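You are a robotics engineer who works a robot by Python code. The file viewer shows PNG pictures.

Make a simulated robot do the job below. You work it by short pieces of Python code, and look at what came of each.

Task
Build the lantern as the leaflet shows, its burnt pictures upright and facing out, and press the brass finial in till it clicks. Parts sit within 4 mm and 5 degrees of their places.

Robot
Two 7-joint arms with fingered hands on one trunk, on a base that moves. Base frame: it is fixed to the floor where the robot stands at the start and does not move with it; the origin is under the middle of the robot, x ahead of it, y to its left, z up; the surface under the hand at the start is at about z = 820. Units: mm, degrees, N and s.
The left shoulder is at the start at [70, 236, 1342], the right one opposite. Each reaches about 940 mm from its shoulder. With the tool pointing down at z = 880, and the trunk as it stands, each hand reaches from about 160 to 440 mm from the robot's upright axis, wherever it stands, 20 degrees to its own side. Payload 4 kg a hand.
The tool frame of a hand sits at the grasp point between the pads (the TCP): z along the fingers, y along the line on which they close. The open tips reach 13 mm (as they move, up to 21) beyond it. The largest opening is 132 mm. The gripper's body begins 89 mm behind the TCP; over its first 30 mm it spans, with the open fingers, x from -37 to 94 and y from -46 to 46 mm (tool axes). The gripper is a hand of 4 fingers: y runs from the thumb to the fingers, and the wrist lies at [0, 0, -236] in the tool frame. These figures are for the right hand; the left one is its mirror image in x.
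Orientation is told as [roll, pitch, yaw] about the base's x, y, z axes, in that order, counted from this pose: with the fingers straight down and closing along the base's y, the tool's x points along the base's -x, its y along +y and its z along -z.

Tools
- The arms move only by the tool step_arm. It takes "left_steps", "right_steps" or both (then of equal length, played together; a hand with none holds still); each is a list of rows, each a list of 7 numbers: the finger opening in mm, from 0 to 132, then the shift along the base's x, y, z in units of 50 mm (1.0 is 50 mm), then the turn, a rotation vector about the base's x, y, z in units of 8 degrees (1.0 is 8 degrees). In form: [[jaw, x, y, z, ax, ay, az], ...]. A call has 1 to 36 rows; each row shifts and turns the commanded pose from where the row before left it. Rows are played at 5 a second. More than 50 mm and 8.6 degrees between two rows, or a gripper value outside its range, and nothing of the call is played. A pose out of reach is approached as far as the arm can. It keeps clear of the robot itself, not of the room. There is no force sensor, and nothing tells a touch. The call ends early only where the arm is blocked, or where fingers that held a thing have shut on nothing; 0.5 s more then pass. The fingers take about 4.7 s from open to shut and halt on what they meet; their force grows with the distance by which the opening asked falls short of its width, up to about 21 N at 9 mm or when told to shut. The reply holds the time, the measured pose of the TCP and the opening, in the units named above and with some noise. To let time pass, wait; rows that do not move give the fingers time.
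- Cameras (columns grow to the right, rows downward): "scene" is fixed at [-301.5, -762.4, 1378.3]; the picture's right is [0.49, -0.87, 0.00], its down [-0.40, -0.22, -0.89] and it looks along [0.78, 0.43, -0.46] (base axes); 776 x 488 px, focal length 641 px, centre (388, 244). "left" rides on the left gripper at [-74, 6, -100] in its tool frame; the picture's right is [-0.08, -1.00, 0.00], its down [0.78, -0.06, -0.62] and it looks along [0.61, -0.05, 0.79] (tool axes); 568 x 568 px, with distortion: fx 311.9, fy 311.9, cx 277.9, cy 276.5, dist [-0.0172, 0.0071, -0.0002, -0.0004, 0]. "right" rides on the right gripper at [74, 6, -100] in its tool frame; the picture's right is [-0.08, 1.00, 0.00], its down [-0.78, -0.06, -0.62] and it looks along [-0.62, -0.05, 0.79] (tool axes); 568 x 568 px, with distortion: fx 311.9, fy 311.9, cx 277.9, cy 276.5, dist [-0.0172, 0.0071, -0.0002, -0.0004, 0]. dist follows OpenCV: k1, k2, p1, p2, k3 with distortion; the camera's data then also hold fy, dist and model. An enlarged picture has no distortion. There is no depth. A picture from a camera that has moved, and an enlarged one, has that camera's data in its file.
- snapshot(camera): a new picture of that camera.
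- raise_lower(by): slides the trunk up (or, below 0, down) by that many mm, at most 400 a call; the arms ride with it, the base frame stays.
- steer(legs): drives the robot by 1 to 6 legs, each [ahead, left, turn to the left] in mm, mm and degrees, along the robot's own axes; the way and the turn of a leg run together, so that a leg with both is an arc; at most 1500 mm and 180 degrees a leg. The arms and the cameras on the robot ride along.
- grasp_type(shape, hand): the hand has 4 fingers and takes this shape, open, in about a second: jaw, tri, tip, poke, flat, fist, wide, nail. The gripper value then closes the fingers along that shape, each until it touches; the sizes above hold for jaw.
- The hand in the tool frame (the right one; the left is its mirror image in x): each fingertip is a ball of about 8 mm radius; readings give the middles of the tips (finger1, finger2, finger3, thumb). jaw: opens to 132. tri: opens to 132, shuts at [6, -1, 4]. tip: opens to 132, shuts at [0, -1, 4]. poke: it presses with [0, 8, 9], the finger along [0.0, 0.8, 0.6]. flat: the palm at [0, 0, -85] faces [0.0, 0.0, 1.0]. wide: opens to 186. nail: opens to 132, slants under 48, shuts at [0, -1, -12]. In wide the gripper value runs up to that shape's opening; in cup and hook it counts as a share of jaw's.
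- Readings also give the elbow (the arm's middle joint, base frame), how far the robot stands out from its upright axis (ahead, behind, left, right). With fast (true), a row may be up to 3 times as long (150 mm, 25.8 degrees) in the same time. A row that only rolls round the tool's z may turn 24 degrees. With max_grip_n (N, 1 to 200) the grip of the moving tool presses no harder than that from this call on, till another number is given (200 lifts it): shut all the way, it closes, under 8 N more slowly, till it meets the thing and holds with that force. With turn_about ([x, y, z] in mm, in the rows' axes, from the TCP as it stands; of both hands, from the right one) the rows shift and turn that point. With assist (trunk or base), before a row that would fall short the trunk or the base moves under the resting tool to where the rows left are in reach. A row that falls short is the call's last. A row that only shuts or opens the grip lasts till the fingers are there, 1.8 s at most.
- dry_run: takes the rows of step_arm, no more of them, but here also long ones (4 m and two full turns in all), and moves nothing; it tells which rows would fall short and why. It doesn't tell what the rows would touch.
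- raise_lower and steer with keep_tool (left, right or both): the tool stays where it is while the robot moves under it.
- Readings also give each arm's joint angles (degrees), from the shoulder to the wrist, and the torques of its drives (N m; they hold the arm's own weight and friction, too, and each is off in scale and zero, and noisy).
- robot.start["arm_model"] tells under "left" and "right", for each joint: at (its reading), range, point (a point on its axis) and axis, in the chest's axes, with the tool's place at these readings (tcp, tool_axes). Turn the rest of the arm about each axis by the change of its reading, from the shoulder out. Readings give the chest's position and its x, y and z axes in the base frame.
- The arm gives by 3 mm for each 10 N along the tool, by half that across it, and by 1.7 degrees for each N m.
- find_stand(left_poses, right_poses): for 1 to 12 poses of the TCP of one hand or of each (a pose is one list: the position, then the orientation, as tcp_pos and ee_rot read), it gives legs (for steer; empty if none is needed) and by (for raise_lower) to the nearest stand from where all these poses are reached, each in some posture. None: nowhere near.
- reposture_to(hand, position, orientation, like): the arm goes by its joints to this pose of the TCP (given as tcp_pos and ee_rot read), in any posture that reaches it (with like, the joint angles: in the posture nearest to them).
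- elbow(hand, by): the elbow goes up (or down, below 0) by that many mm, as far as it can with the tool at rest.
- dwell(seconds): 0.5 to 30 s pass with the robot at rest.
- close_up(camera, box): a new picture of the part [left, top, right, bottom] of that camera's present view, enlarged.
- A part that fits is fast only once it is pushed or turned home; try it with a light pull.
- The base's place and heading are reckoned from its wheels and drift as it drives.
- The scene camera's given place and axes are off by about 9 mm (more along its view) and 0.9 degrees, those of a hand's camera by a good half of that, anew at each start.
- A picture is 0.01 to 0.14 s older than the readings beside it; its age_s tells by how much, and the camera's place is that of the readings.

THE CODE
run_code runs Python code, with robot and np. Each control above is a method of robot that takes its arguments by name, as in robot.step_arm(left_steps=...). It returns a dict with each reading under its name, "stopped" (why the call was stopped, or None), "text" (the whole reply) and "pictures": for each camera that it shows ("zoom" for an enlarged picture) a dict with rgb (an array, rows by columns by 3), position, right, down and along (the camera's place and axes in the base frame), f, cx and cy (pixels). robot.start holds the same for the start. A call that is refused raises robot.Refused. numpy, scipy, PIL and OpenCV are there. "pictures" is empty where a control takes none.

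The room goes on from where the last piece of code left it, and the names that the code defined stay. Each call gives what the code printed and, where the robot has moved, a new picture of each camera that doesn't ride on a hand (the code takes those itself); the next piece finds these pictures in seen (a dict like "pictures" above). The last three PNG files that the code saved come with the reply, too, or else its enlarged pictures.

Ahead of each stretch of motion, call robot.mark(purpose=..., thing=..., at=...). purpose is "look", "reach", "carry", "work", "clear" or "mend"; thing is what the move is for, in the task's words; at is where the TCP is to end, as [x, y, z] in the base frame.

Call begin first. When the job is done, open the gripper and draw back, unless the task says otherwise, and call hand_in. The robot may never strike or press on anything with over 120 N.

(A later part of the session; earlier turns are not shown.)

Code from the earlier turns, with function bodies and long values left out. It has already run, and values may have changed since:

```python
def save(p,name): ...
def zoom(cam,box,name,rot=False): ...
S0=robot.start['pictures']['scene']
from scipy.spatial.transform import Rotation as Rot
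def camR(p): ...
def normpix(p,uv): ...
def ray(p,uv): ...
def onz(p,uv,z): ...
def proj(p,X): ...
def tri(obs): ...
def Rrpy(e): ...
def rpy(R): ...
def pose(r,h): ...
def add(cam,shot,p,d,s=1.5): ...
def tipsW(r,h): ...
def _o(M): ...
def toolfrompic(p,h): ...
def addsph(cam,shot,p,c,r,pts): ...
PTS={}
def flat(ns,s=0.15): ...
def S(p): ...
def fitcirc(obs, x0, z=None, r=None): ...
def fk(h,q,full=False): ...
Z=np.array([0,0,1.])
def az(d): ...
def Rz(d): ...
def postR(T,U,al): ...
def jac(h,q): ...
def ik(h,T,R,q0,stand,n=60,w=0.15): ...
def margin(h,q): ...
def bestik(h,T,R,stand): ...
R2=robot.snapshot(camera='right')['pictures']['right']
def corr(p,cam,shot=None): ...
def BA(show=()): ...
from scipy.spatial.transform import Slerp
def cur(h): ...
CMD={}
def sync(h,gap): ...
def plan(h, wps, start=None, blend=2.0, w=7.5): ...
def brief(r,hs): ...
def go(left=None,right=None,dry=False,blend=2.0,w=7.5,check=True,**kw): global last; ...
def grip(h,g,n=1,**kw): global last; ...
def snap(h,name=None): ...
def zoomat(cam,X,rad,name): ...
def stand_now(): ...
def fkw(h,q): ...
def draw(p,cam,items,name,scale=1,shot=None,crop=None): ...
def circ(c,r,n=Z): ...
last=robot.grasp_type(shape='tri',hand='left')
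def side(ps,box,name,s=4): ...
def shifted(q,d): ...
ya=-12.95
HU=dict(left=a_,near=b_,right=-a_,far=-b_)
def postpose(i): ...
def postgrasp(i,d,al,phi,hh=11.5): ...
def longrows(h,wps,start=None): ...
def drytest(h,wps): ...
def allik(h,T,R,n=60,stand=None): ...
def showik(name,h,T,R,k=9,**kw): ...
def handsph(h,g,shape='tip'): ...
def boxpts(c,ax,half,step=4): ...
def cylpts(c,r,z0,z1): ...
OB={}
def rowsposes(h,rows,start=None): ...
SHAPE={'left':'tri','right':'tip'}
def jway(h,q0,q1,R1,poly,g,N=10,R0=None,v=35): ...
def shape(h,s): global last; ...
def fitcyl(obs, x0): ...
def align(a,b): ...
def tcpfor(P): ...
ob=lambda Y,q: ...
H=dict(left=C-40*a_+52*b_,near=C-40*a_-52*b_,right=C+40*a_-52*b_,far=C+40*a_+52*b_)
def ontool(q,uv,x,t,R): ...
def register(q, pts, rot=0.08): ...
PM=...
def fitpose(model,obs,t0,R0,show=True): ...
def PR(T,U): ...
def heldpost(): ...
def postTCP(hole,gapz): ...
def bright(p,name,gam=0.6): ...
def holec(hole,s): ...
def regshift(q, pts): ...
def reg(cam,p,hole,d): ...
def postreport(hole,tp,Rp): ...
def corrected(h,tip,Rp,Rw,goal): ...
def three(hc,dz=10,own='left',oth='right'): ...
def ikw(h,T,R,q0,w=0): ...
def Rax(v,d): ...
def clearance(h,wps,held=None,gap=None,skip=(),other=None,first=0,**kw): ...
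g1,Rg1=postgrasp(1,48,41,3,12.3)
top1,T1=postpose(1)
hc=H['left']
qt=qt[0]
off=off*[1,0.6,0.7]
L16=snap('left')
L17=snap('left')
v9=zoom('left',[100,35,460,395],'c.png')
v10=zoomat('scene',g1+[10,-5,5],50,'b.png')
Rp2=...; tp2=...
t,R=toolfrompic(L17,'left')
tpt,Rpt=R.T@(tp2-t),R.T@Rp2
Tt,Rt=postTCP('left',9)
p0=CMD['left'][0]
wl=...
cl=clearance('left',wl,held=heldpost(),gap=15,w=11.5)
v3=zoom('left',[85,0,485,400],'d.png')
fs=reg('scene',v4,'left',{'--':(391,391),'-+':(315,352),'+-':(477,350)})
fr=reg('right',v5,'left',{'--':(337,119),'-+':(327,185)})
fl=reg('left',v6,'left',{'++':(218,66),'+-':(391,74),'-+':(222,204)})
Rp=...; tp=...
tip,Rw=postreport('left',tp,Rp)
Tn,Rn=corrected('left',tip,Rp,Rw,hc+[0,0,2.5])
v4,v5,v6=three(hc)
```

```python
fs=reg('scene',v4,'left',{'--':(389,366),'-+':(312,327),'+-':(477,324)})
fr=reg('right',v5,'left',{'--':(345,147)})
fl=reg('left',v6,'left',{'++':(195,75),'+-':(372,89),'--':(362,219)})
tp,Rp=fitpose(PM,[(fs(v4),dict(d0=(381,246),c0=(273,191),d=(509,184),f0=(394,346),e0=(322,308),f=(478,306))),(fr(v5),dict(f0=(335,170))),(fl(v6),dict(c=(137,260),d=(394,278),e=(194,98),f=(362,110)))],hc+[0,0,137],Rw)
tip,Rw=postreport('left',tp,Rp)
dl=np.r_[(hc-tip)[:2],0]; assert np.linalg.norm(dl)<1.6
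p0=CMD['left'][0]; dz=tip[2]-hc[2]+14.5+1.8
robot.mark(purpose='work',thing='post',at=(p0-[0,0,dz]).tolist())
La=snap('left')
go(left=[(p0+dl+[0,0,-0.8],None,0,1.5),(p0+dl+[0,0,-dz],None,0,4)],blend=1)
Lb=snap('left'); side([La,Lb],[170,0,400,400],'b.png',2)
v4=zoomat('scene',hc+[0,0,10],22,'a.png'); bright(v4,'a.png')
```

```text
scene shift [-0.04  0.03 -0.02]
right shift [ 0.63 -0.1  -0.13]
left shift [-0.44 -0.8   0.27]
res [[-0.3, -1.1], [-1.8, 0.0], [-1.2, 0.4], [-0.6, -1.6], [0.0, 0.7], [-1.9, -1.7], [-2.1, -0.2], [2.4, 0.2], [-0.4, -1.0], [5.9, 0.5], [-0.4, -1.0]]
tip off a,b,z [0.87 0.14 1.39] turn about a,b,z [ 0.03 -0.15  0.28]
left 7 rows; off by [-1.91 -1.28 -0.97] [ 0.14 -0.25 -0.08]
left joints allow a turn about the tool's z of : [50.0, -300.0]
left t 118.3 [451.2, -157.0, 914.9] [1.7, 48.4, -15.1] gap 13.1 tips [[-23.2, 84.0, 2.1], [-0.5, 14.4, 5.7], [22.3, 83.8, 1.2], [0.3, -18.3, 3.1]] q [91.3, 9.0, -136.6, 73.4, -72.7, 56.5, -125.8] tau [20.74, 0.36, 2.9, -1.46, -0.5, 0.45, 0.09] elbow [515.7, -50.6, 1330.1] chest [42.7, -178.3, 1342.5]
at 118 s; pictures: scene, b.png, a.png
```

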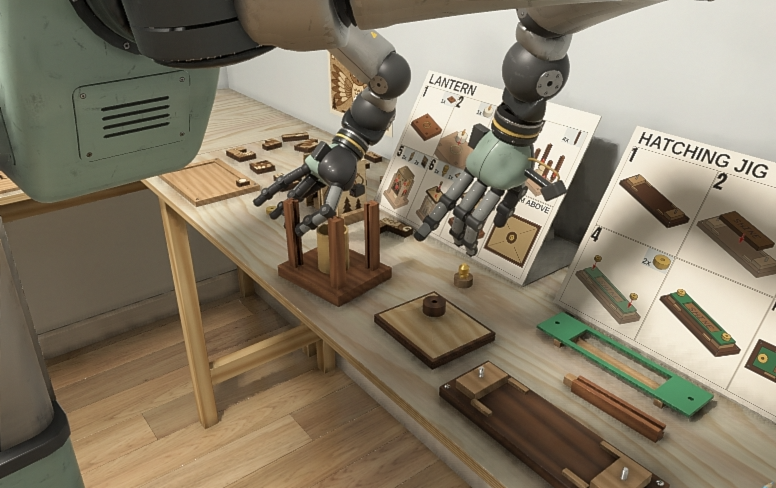

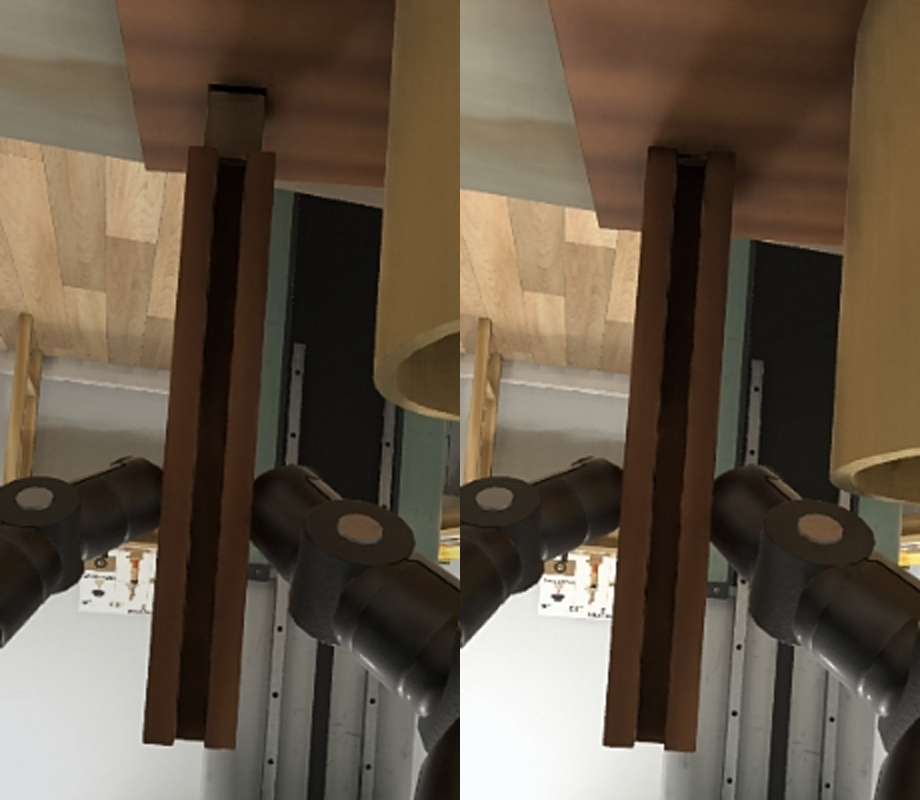

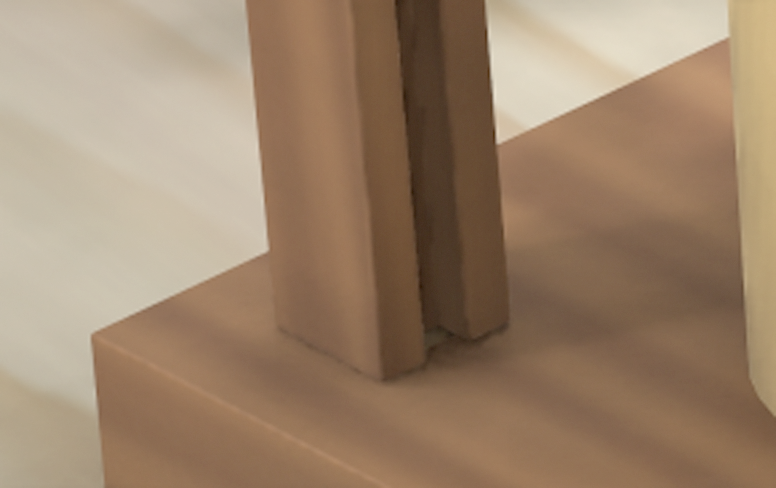

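```python
OB['postL']=boxpts(H['left']+[0,0,60],Rz(ya),np.array([9,9,60.]),3)
top4,T4=postpose(4); S4=np.cross(T4,Z); q2=corr(R2,'right','R2')
for n,o in dict(block=[(q2,(328,111)),(S(S0),(611,458))],frame=[(q2,(306,228)),(S(S0),(690,416))]).items():
    X,e=tri(o); print(n,(X-top4)@T4,(X-top4)@S4,X[2]-820,e)
X=onz(q2,(400,127),834); print('plate edge',(X-top4)@S4)
g4,Rg4=postgrasp(4,80,0,0,12.0); print(g4,rpy(Rg4))
showik('P4','right',g4,Rg4)
for psi,P in ((20,[490,-380,950]),(50,[480,-370,950]),(-10,[500,-380,950])):
    Rh=postR(-Z,-az(psi),0); showik('hand over %d'%psi,'right',P,Rh)
    showik('  left','left',np.array(P)+[0,0,70],Rrpy([0,0,psi-90]))
```

```text
block 10.88830247033877 -79.58425292600444 12.440213109756996 [4.6, 4.6]
frame -10.875001369279616 49.97929844811497 14.685625921495784 [1.9, 1.9]
plate edge -61.44462941013927
[ 369.36 -689.01  836.15] [ 0.    0.   69.36]
P4 31
[[   9   -1   27   98  -17 -106  172  108 -455 1004]
 [  14   -5   38   96  -43 -109 -172  140 -441 1012]
 [   7   13    3   96   44 -109  135   77 -521 1012]
 [  37   55  -48   88  -84  -27  -66   92 -724 1183]
 [  51   59  -71   90  -75  -18  -62  103 -741 1227]
 [  66   60  -93   92  -67  -12  -58  118 -749 1263]
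 [  79   59 -111   93  -60   -7  -54  135 -750 1295]
 [  93   54 -134   95  -49   -1  -48  164 -743 1336]]
hand over 20 29
[[ -23    1    2  108  -39    5   88  -67 -396 1010]
 [ -21   16  -13  109  -19    9   98  -81 -479 1020]
 [ -13   33  -34  109    5   10  109  -60 -574 1045]
 [   1   44  -58  109   26    8  119  -13 -637 1074]
 [  16   48  -80  108   40    4  126   36 -669 1099]
 [  33   47 -103  106   54    0  132   91 -684 1123]
 [  50   41 -129  104   70   -8  138  162 -681 1151]]
  left 16
[[  94    2  -97   84  -84    4 -149  503  -99 1361]
 [ 112   -4 -121   91  -57   22 -138  474 -118 1458]
 [ 123  -11 -135   94  -37   29 -127  434 -144 1506]]
hand over 50 22
[[  -1    3   16   88  -84    4   88   48 -454  997]
 [  -3   28  -14   95  -50   23  103    1 -572 1031]
 [   3   41  -34   97  -27   29  114    6 -635 1070]
 [  12   48  -53   98   -8   31  124   28 -674 1105]
 [  26   53  -74   98    9   31  133   59 -699 1136]
 [  39   53  -95   98   25   30  141   94 -712 1162]
 [  54   50 -119   96   41   26  149  140 -714 1188]
 [  69   38 -147   92   65   17  161  213 -691 1218]]
  left 16
[[  94    3  -96   89  -84    4 -117  507  -90 1362]
 [ 109   -1 -116   93  -63   18 -108  485 -104 1444]
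 [ 121   -8 -132   97  -41   26  -98  445 -131 1502]]
hand over -10 22
[[ -13   17  -49  106   43    3   94  -42 -476 1008]
 [   8   26  -79  103   69   -9  105   46 -556 1022]
 [  23   26  -99  100   84  -18  110  111 -578 1043]
 [ -32  -23   -4  108  -16    8   65  -61 -245 1057]]
  left 2
[[ 119   -8 -131   91  -44   28 -162  451 -134 1489]]
at 118 s; pictures: none, as the robot has not moved
```

```python
psi=30; PH=np.array([490,-370,1000.]); RH=postR(-Z,-az(psi),0); RLH=Rrpy([0,0,psi-90])
sync('left',0); sync('right',68); p0=CMD['left'][0]; pb=p0+HU['left']*33+[0,0,38]
Rm=Slerp([0,1],Rot.from_matrix([CMD['left'][1],RLH]))(0.3).as_matrix()
wl=[(pb,None,28,20),([490,-172,1020],Rm,34,25),(PH+[0,15,135],RLH,34,25)]
cl=clearance('left',wl,w=8.4,first=3,other=[g4+[0,0,60],Rg4,32])
assert min(cl[k] for k in ('shade','postN','postR','postL'))>8
robot.mark(purpose='clear',thing='post',at=(PH+[0,15,135]).tolist())
grip('left',28)
robot.mark(purpose='reach',thing='post',at=g4.tolist())
shape('right','jaw')
wr=[(g4+[5,15,85],Rg4,32,16),(g4+[0,0,30],Rg4,32,12)]
cl=clearance('right',wr,gap=100)
go(left=wl,right=wr,w=8.4)
R13=snap('right','r.png')
v7=zoom('right',[110,0,450,340],'a.png')
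```

```text
left 16 rows; clearance {'shade': (41.6, 4, [0, -24, 4]), 'postR': (40.1, 4, [0, -48, -44]), 'postL': (18.6, 4, [0, -24, 4])}
left joints allow a turn about the tool's z of : [50.0, -300.0]
left t 120.3 [451.5, -156.5, 914.6] [1.7, 48.4, -15.1] gap 28.9 tips [[-23.6, 102.4, -12.0], [0.1, 22.0, 5.5], [23.2, 103.3, -13.4], [-0.1, -24.3, 4.2]] q [91.3, 9.1, -136.6, 73.5, -72.7, 56.5, -125.8] tau [21.53, 1.62, 3.72, -0.77, -0.84, 0.59, 0.13] elbow [517.1, -49.3, 1327.9] chest [42.9, -178.4, 1342.5]
right 21 rows; clearance {'table': (31.1, 21, [-23, 58, 5])}
left 21 rows; off by [-0.9 -0.2 -1.2] [0.21 0.24 0.1 ]
right 21 rows; off by [ 0.44  2.51 -1.15] [-0.11 -0.28  0.14]
left joints allow a turn about the tool's z of : [60.0, -300.0]
right joints allow a turn about the tool's z of : [220.0, -130.0]
left t 126.5 [489.1, -355.2, 1133.8] [-0.1, 0.3, -59.9] gap 34.3 tips [[-23.6, 102.4, -12.0], [0.8, 24.6, 4.5], [23.8, 103.8, -12.0], [-0.4, -26.6, 4.1]] q [124.2, 4.0, -114.0, 97.4, -64.3, 31.3, -128.8] tau [18.08, 3.37, 4.62, -4.11, -0.06, 0.01, 0.09] elbow [456.3, -74.9, 1528.4] chest [41.5, -180.5, 1341.2]
right t 126.5 [369.8, -686.5, 865.0] [-0.3, 0.0, 69.5] gap 32.0 tips [[23.7, 23.9, 5.2], [0.4, 24.0, 6.8], [-23.2, 24.2, 4.7], [0.0, -26.2, 4.0]] q [91.0, 59.2, -122.1, 99.3, -58.6, -4.6, -48.8] tau [18.64, -0.85, 6.75, 0.74, 0.01, 0.15, 0.16] elbow [136.6, -754.7, 1328.4] chest [41.5, -180.5, 1341.2]
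at 127 s; pictures: scene, r.png, a.png
```

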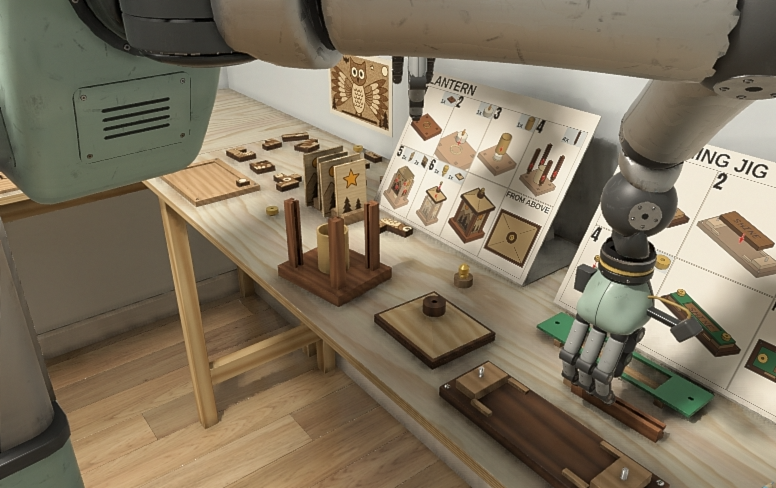

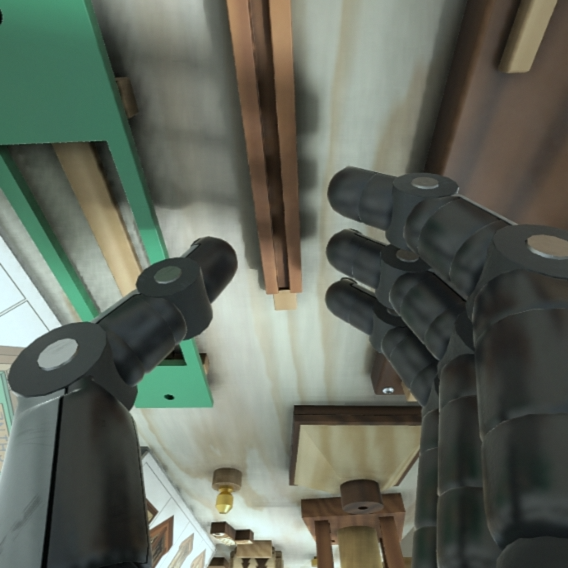

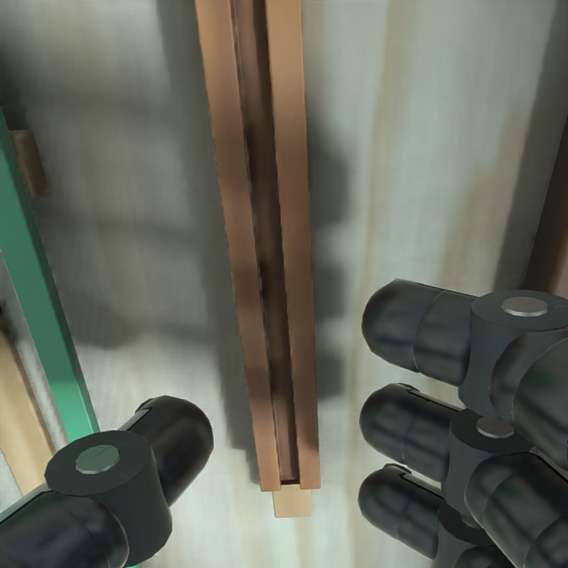

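```python
q=corr(v7,'right'); dd=np.mean([onz(q,(320,488),837.6)-PTS['P4c'],onz(q,(261,491),837.6)-PTS['P4d']],0); e=[(onz(q,u,837.6)-top4)@S4 for u in ((196,2),(301,2))]; print(dd@T4,dd@S4,e)
t,R=toolfrompic(R13,'right'); off=CMD['right'][0]-(t+pose(last,'right')[0])/2; print(off)
gg=g4+off+S4*(dd@S4)*0.7
go(right=[(gg+[0,0,8],Rg4,28,12),(gg,Rg4,28,8)],blend=1.2)
Ra=snap('right')
grip('right',0,max_grip_n=10)
Rb_=snap('right'); side([Ra,Rb_],[150,0,430,340],'a.png',2)
v10=zoomat('scene',g4,55,'b.png')
sync('right',0); p0=CMD['right'][0]
qt=ikw('right',PH,RH,[25,55,-80,110,30,15,130]); print(qt); qt=qt[0]
wr=[(p0+[0,0,10],None,0,9),(p0+[0,0,35],None,0,20)]+jway('right',last['right_joint angles'],qt,RH,[(0,p0+[0,0,35]),(0.3,[390,-610,960]),(0.7,[445,-470,990]),(1,PH)],0)
tpt,Rpt=Rg4.T@(top4-g4),Rg4.T@PR(T4,Z)
cl=clearance('right',wr,held=heldpost(),gap=15,w=8.4,first=3)
go(right=wr,dry=True,w=8.4);
```

```text
1.0738909235174217 0.2449456380329728 [np.float64(8.760931570698729), np.float64(-8.948708166770185)]
[-0.34 -2.31  0.8 ]
right 4 rows; off by [ 1.12  1.87 -2.05] [-0.11 -0.28  0.14]
right joints allow a turn about the tool's z of : [230.0, -130.0]
right t 127.7 [370.3, -689.5, 834.9] [-0.3, 0.0, 69.5] gap 27.9 tips [[23.6, 21.7, 5.2], [-0.7, 22.0, 5.8], [-23.5, 22.2, 4.8], [-0.2, -23.2, 4.1]] q [87.2, 57.5, -122.5, 95.8, -55.0, -5.1, -50.4] tau [18.45, 0.38, 6.53, 0.97, 0.15, 0.15, 0.16] elbow [144.3, -750.5, 1313.4] chest [41.5, -180.4, 1341.2]
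right joints allow a turn about the tool's z of : [230.0, -130.0]
right t 129.2 [370.2, -689.2, 835.0] [-0.3, 0.0, 69.5] gap 12.7 tips [[23.6, 15.0, 5.2], [-0.6, 14.4, 5.2], [-23.0, 15.2, 5.4], [-0.2, -15.8, 3.7]] q [87.2, 57.6, -122.5, 95.8, -55.0, -5.2, -50.3] tau [18.62, 0.78, 6.58, 0.68, 0.09, 0.19, 0.12] elbow [144.3, -750.5, 1313.4] chest [41.5, -180.4, 1341.1]
(array([ 23.93,  54.52, -80.13, 114.71,  29.61,   5.4 , 130.29]), np.float64(2.496906645979446e-13), array([ 163.47, -498.02, -203.21]))
right 32 rows; clearance {'table': (34.4, 4, [75, 0, 7]), 'other': (38.9, 30, [75, 0, 7])}
32 rows; every row is in reach
right fingertips at the last pose, as now bent (base frame): [[502.0, -381.0, 1023.0], [502.0, -381.0, 1000.0], [502.0, -381.0, 977.0], [486.0, -354.0, 1000.0]]
at 129 s; pictures: scene, a.png, b.png
```

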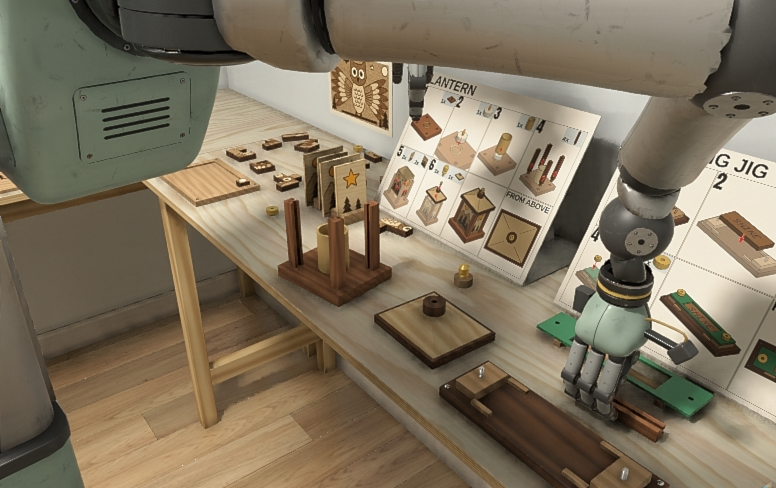

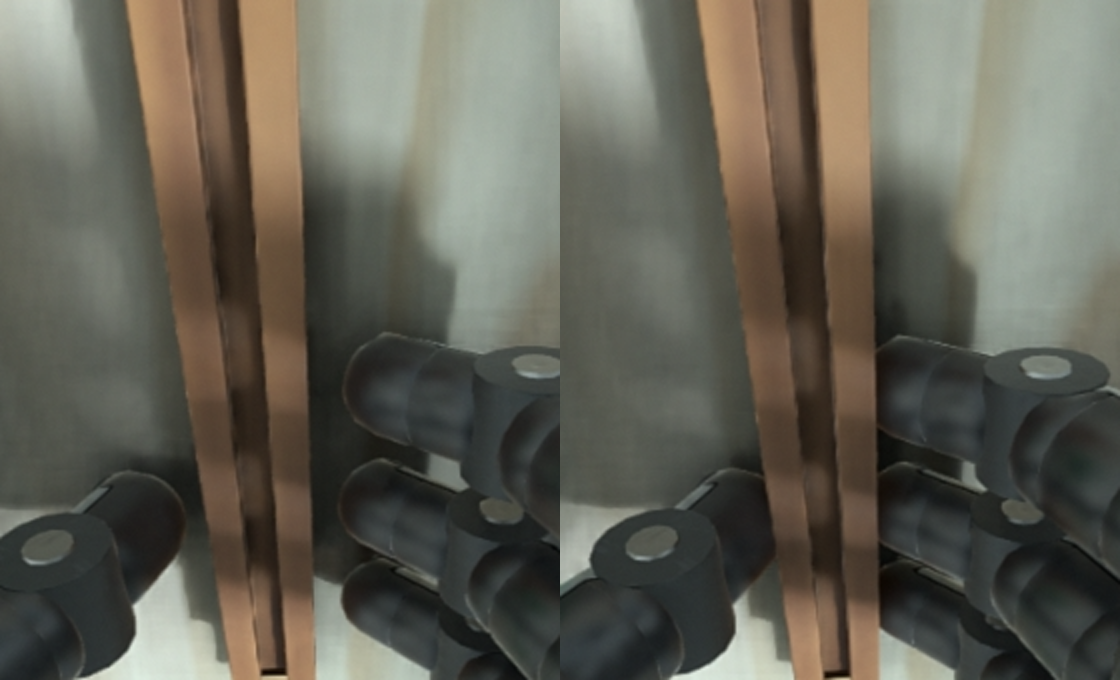

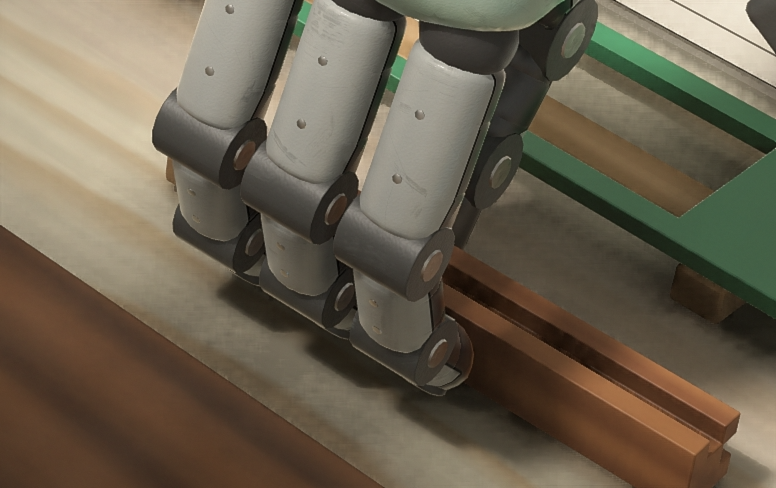

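```python
robot.mark(purpose='carry',thing='post',at=PH.tolist())
go(right=wr,w=8.4)
L18=snap('left','l.png'); R14=snap('right','r.png')
t,R=cur('right'); tp=t+R@tpt; print(tp, last['left_tcp_pos'])
v11=zoomat('left',tp-[0,0,35],45,'a.png')
```

```text
right 32 rows; off by [0.9 0.4 0.2] [ 0.18 -0.08 -0.2 ]
right joints allow a turn about the tool's z of : [40.0, -310.0]
right t 136.1 [490.9, -369.6, 1000.2] [-143.0, 89.8, 66.8] gap 12.7 tips [[23.6, 15.0, 5.2], [-0.6, 14.4, 5.2], [-23.0, 15.2, 5.4], [-0.2, -15.8, 3.7]] q [39.3, 54.3, -100.9, 114.5, 41.3, 2.8, 134.1] tau [13.57, 5.76, 5.73, 6.01, 1.53, 1.08, 0.11] elbow [86.5, -717.8, 1162.1] chest [41.2, -180.3, 1341.1]
[ 496.48 -366.66 1080.71] [489.1, -355.3, 1133.8]
at 136 s; pictures: scene, l.png, r.png, a.png
```

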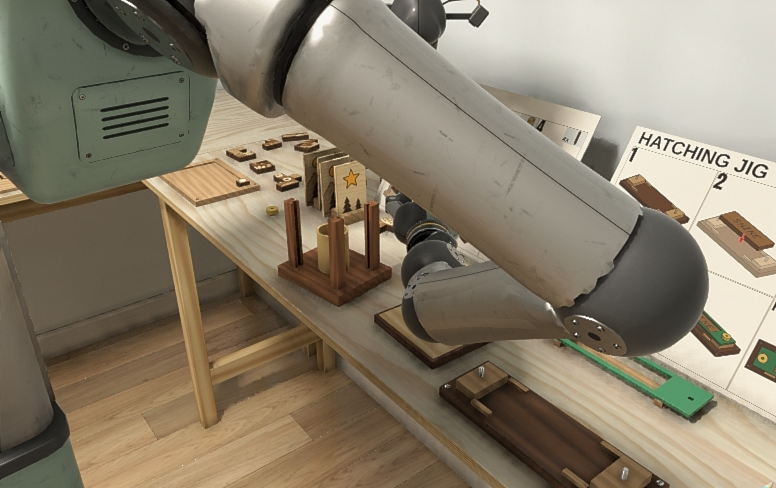

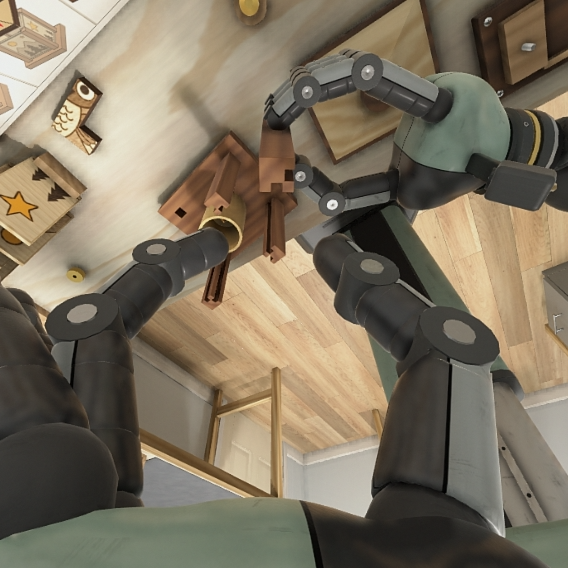

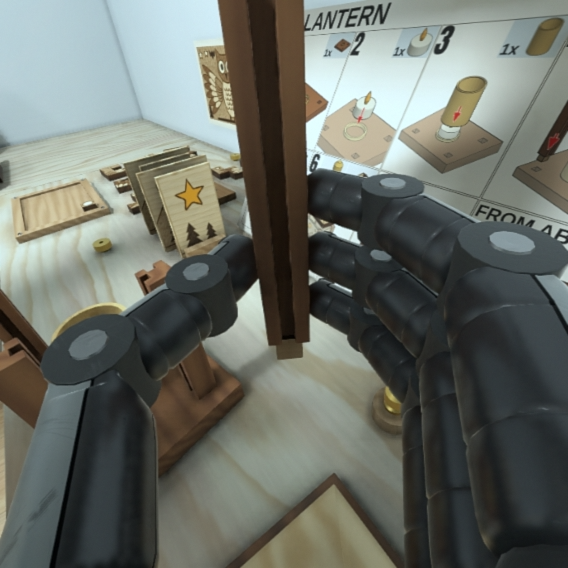

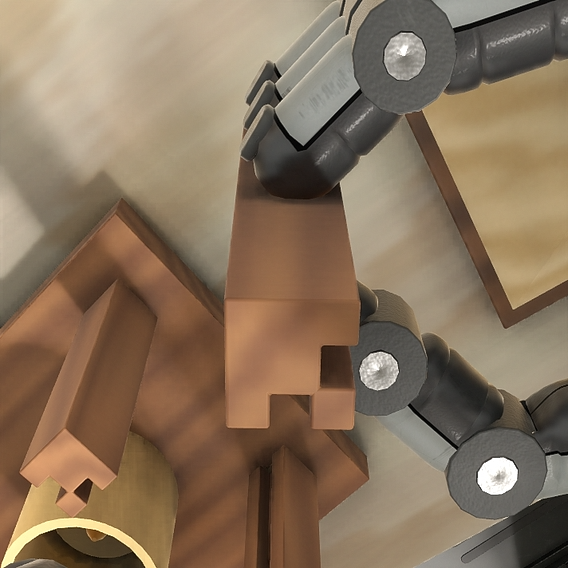

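```python
tp,Rp=fitpose(PM,[(corr(v11,'left'),dict(a=(359,302),b=(355,430),a0=(225,298),b0=(227,428))),(corr(R14,'right'),dict(c=(310,341),d=(267,345)))],tp,R@Rpt)
print(tp,np.degrees(Rot.from_matrix(Rp@PR(-Z,-az(psi)).T).as_rotvec()))
q=corr(v11,'left'); Q=np.array([onz(q,u,tp[2]) for u in [(359,302),(355,430),(227,428),(225,298)]]); print(Q.mean(0),np.linalg.norm(Q-np.roll(Q,1,0),axis=1))
sync('left',34)
gl=tp+Rp[:,2]*18-RLH@np.array([0,-0.8,4.4])
robot.mark(purpose='reach',thing='post',at=gl.tolist())
go(left=[(gl+[0,0,38],RLH,34,20),(gl,RLH,30,14)],blend=1.5)
L19=snap('left','l.png'); R15=snap('right','r.png')
v12=zoomat('left',tp-[0,0,20],42,'a.png')
```

```text
res [[1.4, -0.9], [-1.1, 0.3], [-0.5, 0.6], [0.3, 0.0], [-0.7, 0.1], [0.7, 0.2]]
[ 495.84 -367.78 1082.03] [-0.01  0.66  3.53]
[ 495.83 -367.78 1082.03] [17.46 17.6  17.9  17.81]
left 6 rows; off by [-0.12  0.79  0.36] [-0.19  0.12 -0.  ]
left joints allow a turn about the tool's z of : [60.0, -310.0]
left t 137.7 [496.2, -366.6, 1068.8] [-0.2, -0.1, -60.0] gap 29.1 tips [[-23.6, 102.4, -12.0], [0.1, 23.0, 4.9], [24.2, 98.8, -9.0], [0.4, -23.7, 3.9]] q [117.2, 1.2, -117.6, 94.7, -60.7, 24.8, -128.6] tau [18.98, 3.82, 4.61, -2.88, 0.0, -0.11, 0.15] elbow [468.1, -92.7, 1489.0] chest [41.4, -180.4, 1341.1]
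at 138 s; pictures: scene, l.png, r.png, a.png
```

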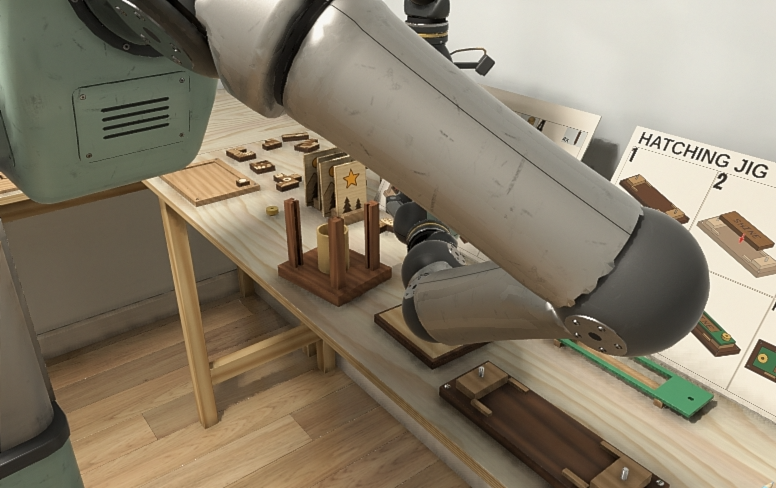

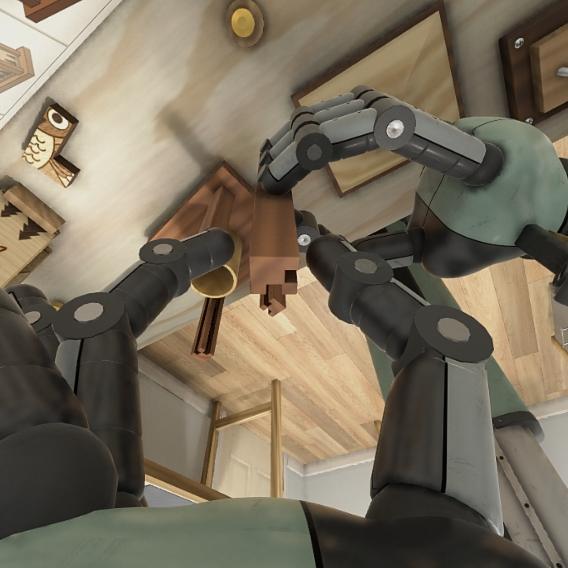

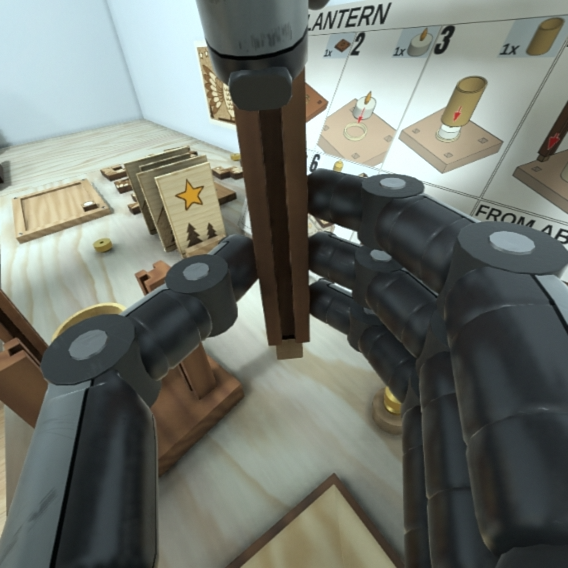

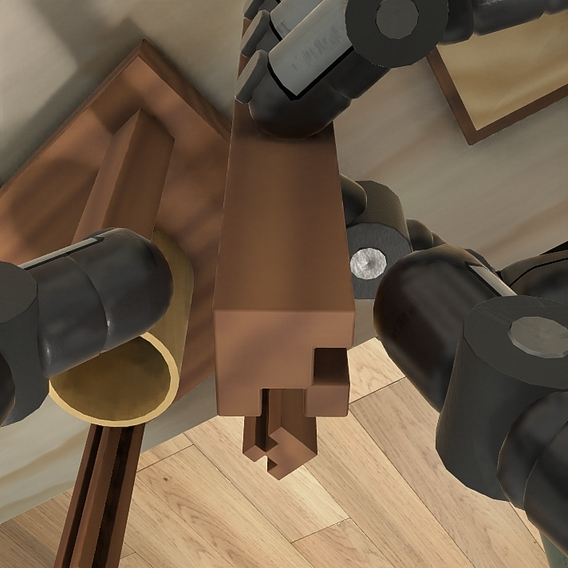

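```python
grip('left',0,max_grip_n=10)
v12=zoomat('left',tp-[0,0,20],42,'a.png'); R15=snap('right','r.png')
```

```text
left joints allow a turn about the tool's z of : [60.0, -310.0]
left t 139.2 [496.2, -366.7, 1067.9] [-0.2, -0.2, -60.0] gap 14.4 tips [[-22.8, 94.0, -6.1], [0.2, 13.6, 4.8], [23.1, 93.1, -3.8], [-0.3, -16.4, 3.1]] q [117.2, 1.2, -117.6, 94.8, -60.6, 24.7, -128.5] tau [18.37, 3.32, 5.47, -3.22, -0.11, 0.07, 0.12] elbow [471.1, -90.9, 1488.0] chest [41.3, -180.3, 1341.1]
at 139 s; pictures: scene, a.png, r.png
```

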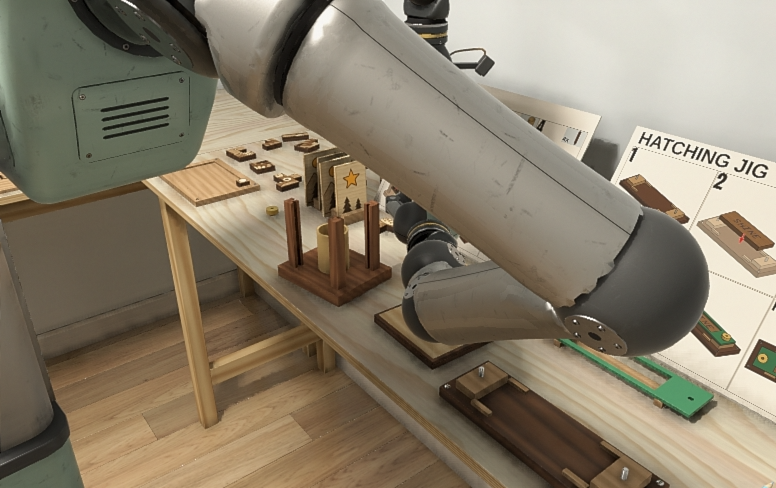

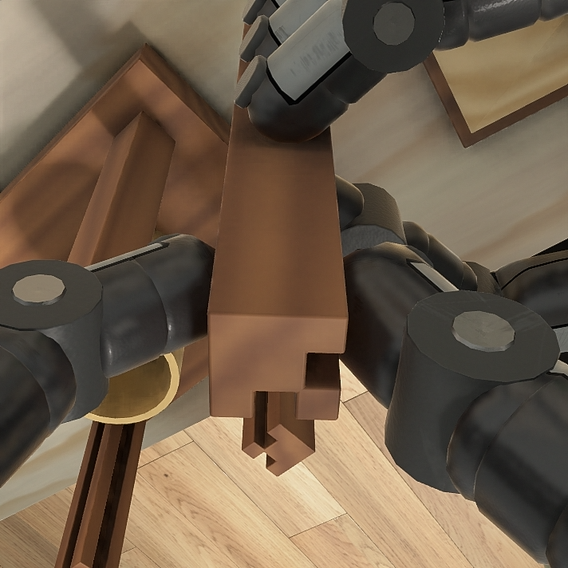

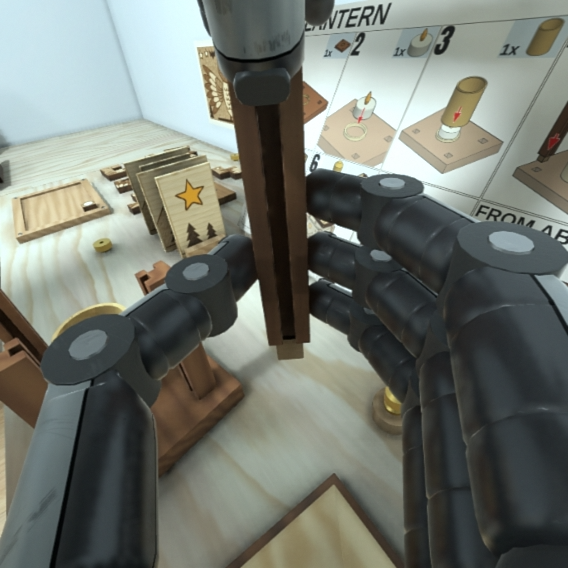

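```python
robot.mark(purpose='clear',thing='post',at=[545,-470,1000])
grip('right',36)
v12=zoomat('left',tp-[0,0,45],62,'a.png'); v13=zoom('right',[100,0,470,370],'b.png')
```

```text
right joints allow a turn about the tool's z of : [40.0, -310.0]
right t 140.8 [491.0, -369.8, 1000.3] [-141.2, 89.8, 68.7] gap 34.4 tips [[22.9, 25.4, 6.2], [-0.3, 25.7, 6.2], [-22.7, 26.7, 6.3], [0.2, -27.5, 2.9]] q [39.4, 54.3, -100.9, 114.5, 41.2, 2.8, 134.2] tau [12.84, 5.05, 5.19, 6.19, 1.59, 0.98, 0.09] elbow [85.3, -717.8, 1162.8] chest [41.3, -180.3, 1341.1]
at 141 s; pictures: scene, a.png, b.png
```

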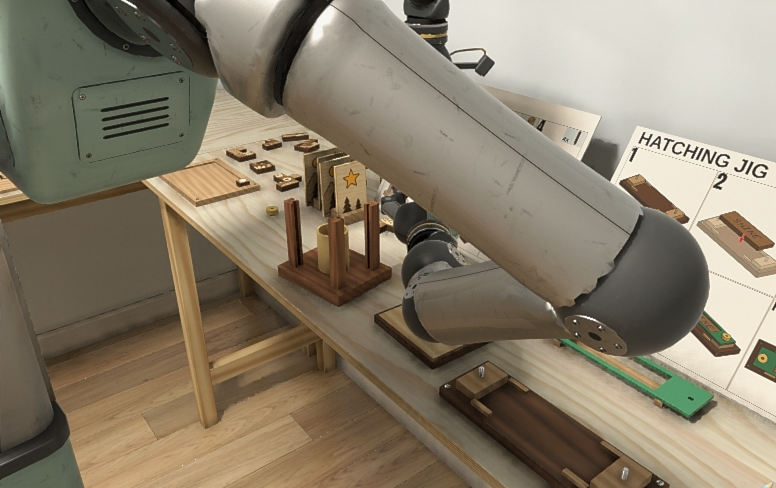

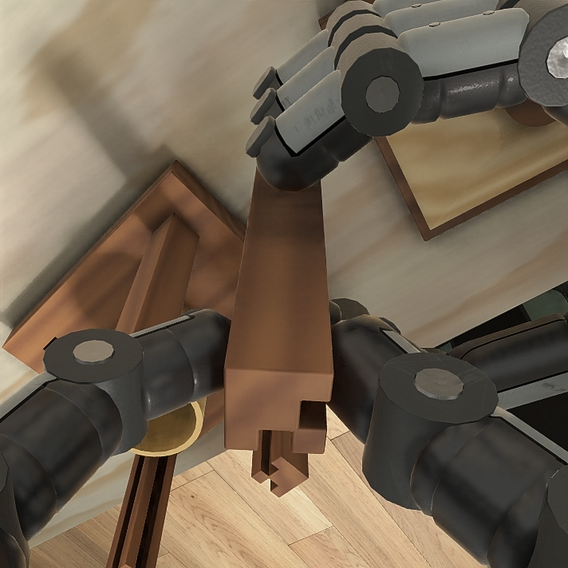

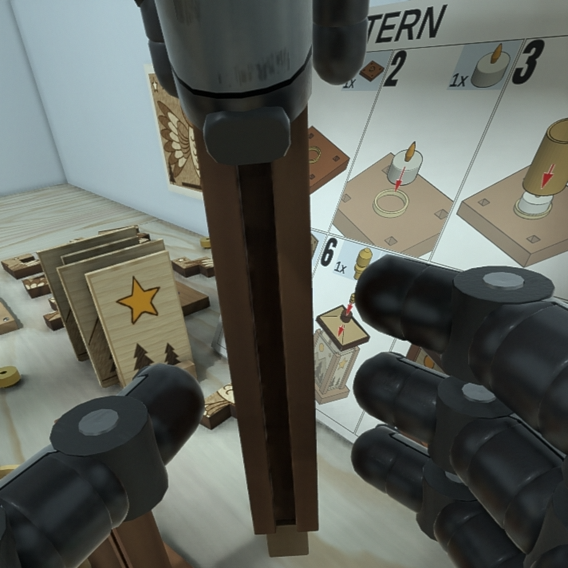

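```python
tp,Rp=fitpose(PM,[(corr(v12,'left'),dict(a=(333,374),b=(325,453),a0=(224,368),b0=(225,449))),(corr(v13,'right'),dict(c=(319,530),d=(255,535),e=(309,554),f=(269,557)))],tp,Rp)
print(tp,np.degrees(Rot.from_matrix(Rp@PR(-Z,-az(psi)).T).as_rotvec()))
t,R=toolfrompic(v12,'left'); tpt,Rpt=R.T@(tp-t),R.T@Rp; print(tpt)
sync('left',0); sync('right',36); hc=H['far']; Tt,Rt=postTCP('far',10); print(Tt,rpy(Rt))
def mutual(wl,wr,hl=None,hr=None,gl=None,gr=None,**kw):
    A=rowsposes('left',plan('left',wl,**kw)[0]);B=rowsposes('right',plan('right',wr,**kw)[0]); out=[]
    for i in range(max(len(A),len(B))):
        W=[]
        for h,L,hh,gg in (('left',A,hl,gl),('right',B,hr,gr)):
            t,R,g=L[min(i,len(L)-1)]; X=handsph(h,gg or g,SHAPE[h]); X=X if hh is None else np.r_[X,hh]; W.append((t+X[:,:3]@R.T,X[:,3]))
        out.append(round(float((np.linalg.norm(W[0][0][:,None]-W[1][0][None],axis=2)-W[0][1][:,None]-W[1][1][None]).min())))
    print('between hands',out); return out
pr=CMD['right'][0]-az(psi)*50; TW=np.array([545,-475,1000.]); RWT=postR(az(88),Z,20)
qw=ikw('right',TW,RWT,[90,35,-105,90,-60,10,-35]); print(qw)
wr=[(pr,None,50,22)]+jway('right',last['right_joint angles'],qw[0],RWT,[(0,pr),(0.4,[480,-445,1000]),(1,TW)],70)
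pl=CMD['left'][0]; Rm=Slerp([0,1],Rot.from_matrix([CMD['left'][1],Rt]))(0.5).as_matrix()
wl=[(None,None,0,10,2),([545,-285,1080],Rm,0,25),(Tt+[3,-3,75],Rt,0,25),(Tt,Rt,0,18)]
m=mutual(wl,wr,hl=heldpost(),gl=15,w=8.4)
cl=clearance('left',wl,held=heldpost(),gap=15,w=8.4,first=4,other=[TW,RWT,70]); cr=clearance('right',wr,w=8.4,other=[Tt,Rt,15])
assert min(m[4:])>15 and cl['postR']>12 and cr['postR']>12 and cr['leaflet']>20
robot.mark(purpose='carry',thing='post',at=(Tt-[0,0,25]).tolist())
go(left=wl,right=wr,w=8.4)
R16=snap('right','r.png')
v2=zoomat('right',hc+[0,0,75],85,'d.png')
v4,v5,v6=three(hc,13)
```

```text
res [[-0.0, -0.7], [-0.5, 0.8], [0.0, -0.1], [0.6, 0.1], [-0.8, -0.3], [0.1, -0.4], [-0.4, 0.4], [1.4, 0.3]]
[ 495.88 -365.98 1080.22] [-0.91  1.02  1.63]
[ -0.25  -0.43 -12.38]
[ 523.39 -172.76  972.34] [  1.26   0.17 -14.7 ]
(array([  95.27,   33.03, -107.02,   83.53,  -64.25,   22.2 ,  -52.38]), np.float64(4.816940223400909e-13), array([ 373.02, -396.77,   21.31]))
between hands [12, 17, 33, 51, 73, 96, 110, 121, 133, 148, 164, 173, 174, 174, 174, 175, 175, 176, 178, 179, 177, 176, 176, 177, 179, 183, 187, 193, 199, 205, 206]
left 17 rows; clearance {'base': (5.3, 17, [-1, -3, 116]), 'shade': (27.1, 17, [-1, -3, 100]), 'postR': (17.7, 8, [-1, -3, 116]), 'postL': (59.0, 17, [0, -2, 69]), 'table': (24.7, 17, [-1, -3, 116])}
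right 31 rows; clearance {}
left 31 rows; off by [ 1.21 -1.04  1.16] [ 0.02 -0.08 -0.2 ]
right 31 rows; off by [ 0.8  0.5 -1. ] [-0.11 -0.18 -0.07]
left joints allow a turn about the tool's z of : [80.0, -270.0]
right joints allow a turn about the tool's z of : [230.0, -140.0]
left t 147.9 [524.6, -173.8, 973.5] [1.3, 0.1, -14.9] gap 13.6 tips [[-24.2, 77.7, 4.2], [0.2, 13.6, 4.8], [23.4, 77.8, 3.3], [-0.3, -16.4, 3.1]] q [109.4, 28.4, -126.0, 115.0, -60.5, 4.6, -94.6] tau [17.78, -0.14, 5.01, -0.61, -0.11, 0.08, 0.07] elbow [511.6, 65.4, 1430.3] chest [42.7, -178.2, 1341.3]
right t 147.9 [545.8, -474.5, 999.0] [-0.2, -19.9, 88.0] gap 69.9 tips [[22.8, 42.1, 6.1], [0.3, 41.4, 6.4], [-23.2, 43.5, 6.2], [-0.1, -44.5, 4.1]] q [106.1, 30.2, -125.4, 88.2, -48.1, 29.0, -43.2] tau [24.22, -0.61, 7.37, -1.71, 0.62, 0.51, 0.14] elbow [275.1, -663.2, 1409.2] chest [42.7, -178.2, 1341.3]
at 148 s; pictures: scene, a.png, b.png, c.png
```

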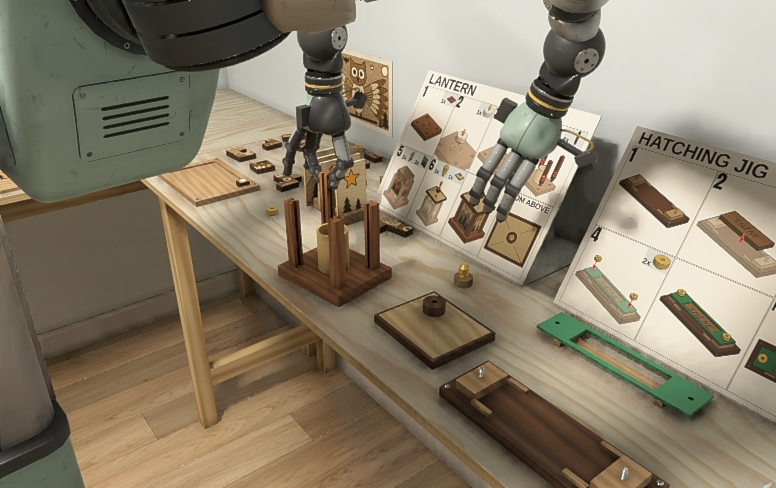

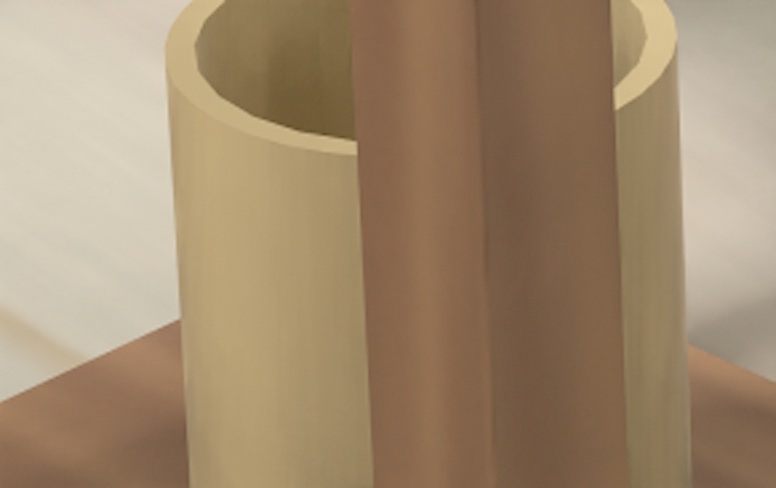

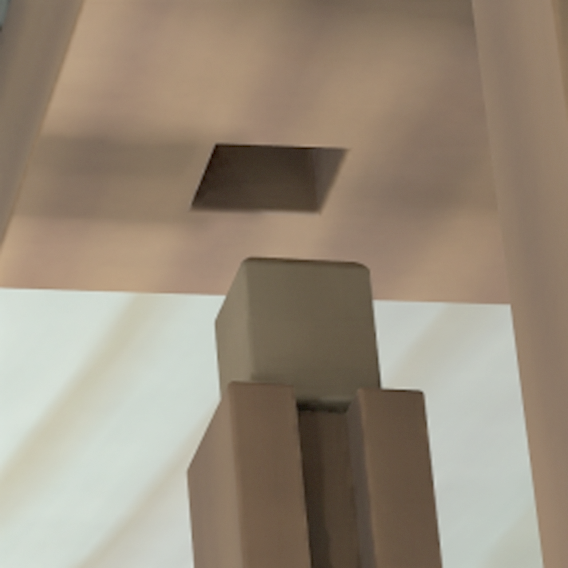

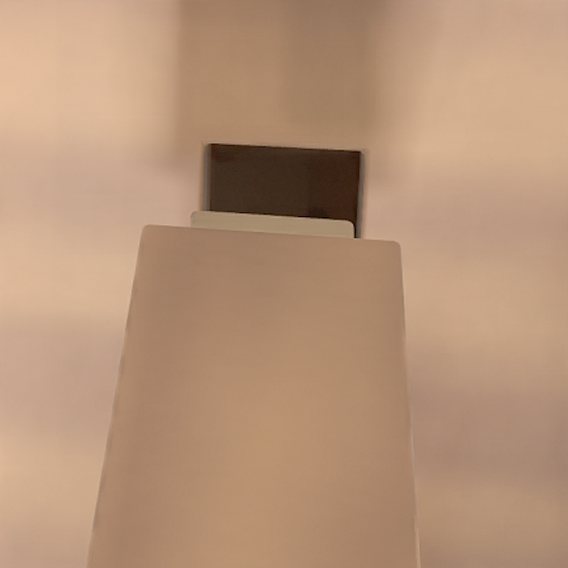

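```python
def repic(old,new):
    q=dict(old)
    for k in ('position','right','down','along'): q[k]=new[k]
    return q
fr=reg('right',v5,'far',{'+-':(215,143),'--':(350,147),'-+':(320,213),'++':(189,210)})
fl=reg('left',v6,'far',{'++':(205,143),'+-':(368,151)})
tp,Rp=fitpose(PM,[(fr(v5),dict(c=(229,380),d=(423,391),c0=(187,470),e=(243,256),f=(369,263),e0=(215,322))),(fl(v6),dict(c0=(143,224),c=(401,241),e0=(191,210),e=(354,220))),(fl(repic(v12,v6)),dict(a=(333,374),b=(325,453),a0=(224,368),b0=(225,449)))],hc+[0,0,144],PR(-Z,HU['far']))
tip,Rw=postreport('far',tp,Rp)
Tn,Rn=corrected('left',tip,Rp,Rw,hc+[0,0,2.8])
go(left=[(Tn,Rn,0,6)],blend=1)
v5=zoomat('right',hc+[0,0,10],24,'b.png'); bright(v5,'b.png'); v6=zoomat('left',hc+[0,0,10],21,'c.png'); bright(v6,'c.png')
```

```text
right shift [-0.41 -0.82 -1.45]
left shift [ 0.08 -0.32 -0.04]
res [[-0.8, 1.0], [-0.9, -0.6], [-0.7, -0.2], [-0.4, 0.8], [-2.3, 0.2], [0.2, -5.0], [1.7, 0.7], [-1.6, 0.5], [3.3, 0.8], [-3.0, 1.1], [0.5, -0.5], [-1.2, 1.5], [0.9, -0.7], [0.0, 0.2]]
tip off a,b,z [-1.27  0.83 10.84] turn about a,b,z [ 0.39  0.63 -0.91]
left 3 rows; off by [ 1.18 -0.58  0.39] [ 0.15  0.13 -0.12]
left joints allow a turn about the tool's z of : [80.0, -270.0]
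left t 148.9 [524.5, -173.3, 964.7] [1.0, -0.3, -13.9] gap 13.5 tips [[-24.2, 77.7, 4.2], [0.2, 13.6, 4.8], [23.4, 77.8, 3.3], [-0.3, -16.4, 3.1]] q [108.3, 28.5, -126.3, 114.6, -59.8, 3.4, -94.0] tau [18.69, 0.53, 5.39, -0.26, -0.08, 0.01, 0.16] elbow [511.4, 68.2, 1421.7] chest [42.8, -178.1, 1341.3]
at 149 s; pictures: scene, b.png, c.png
```

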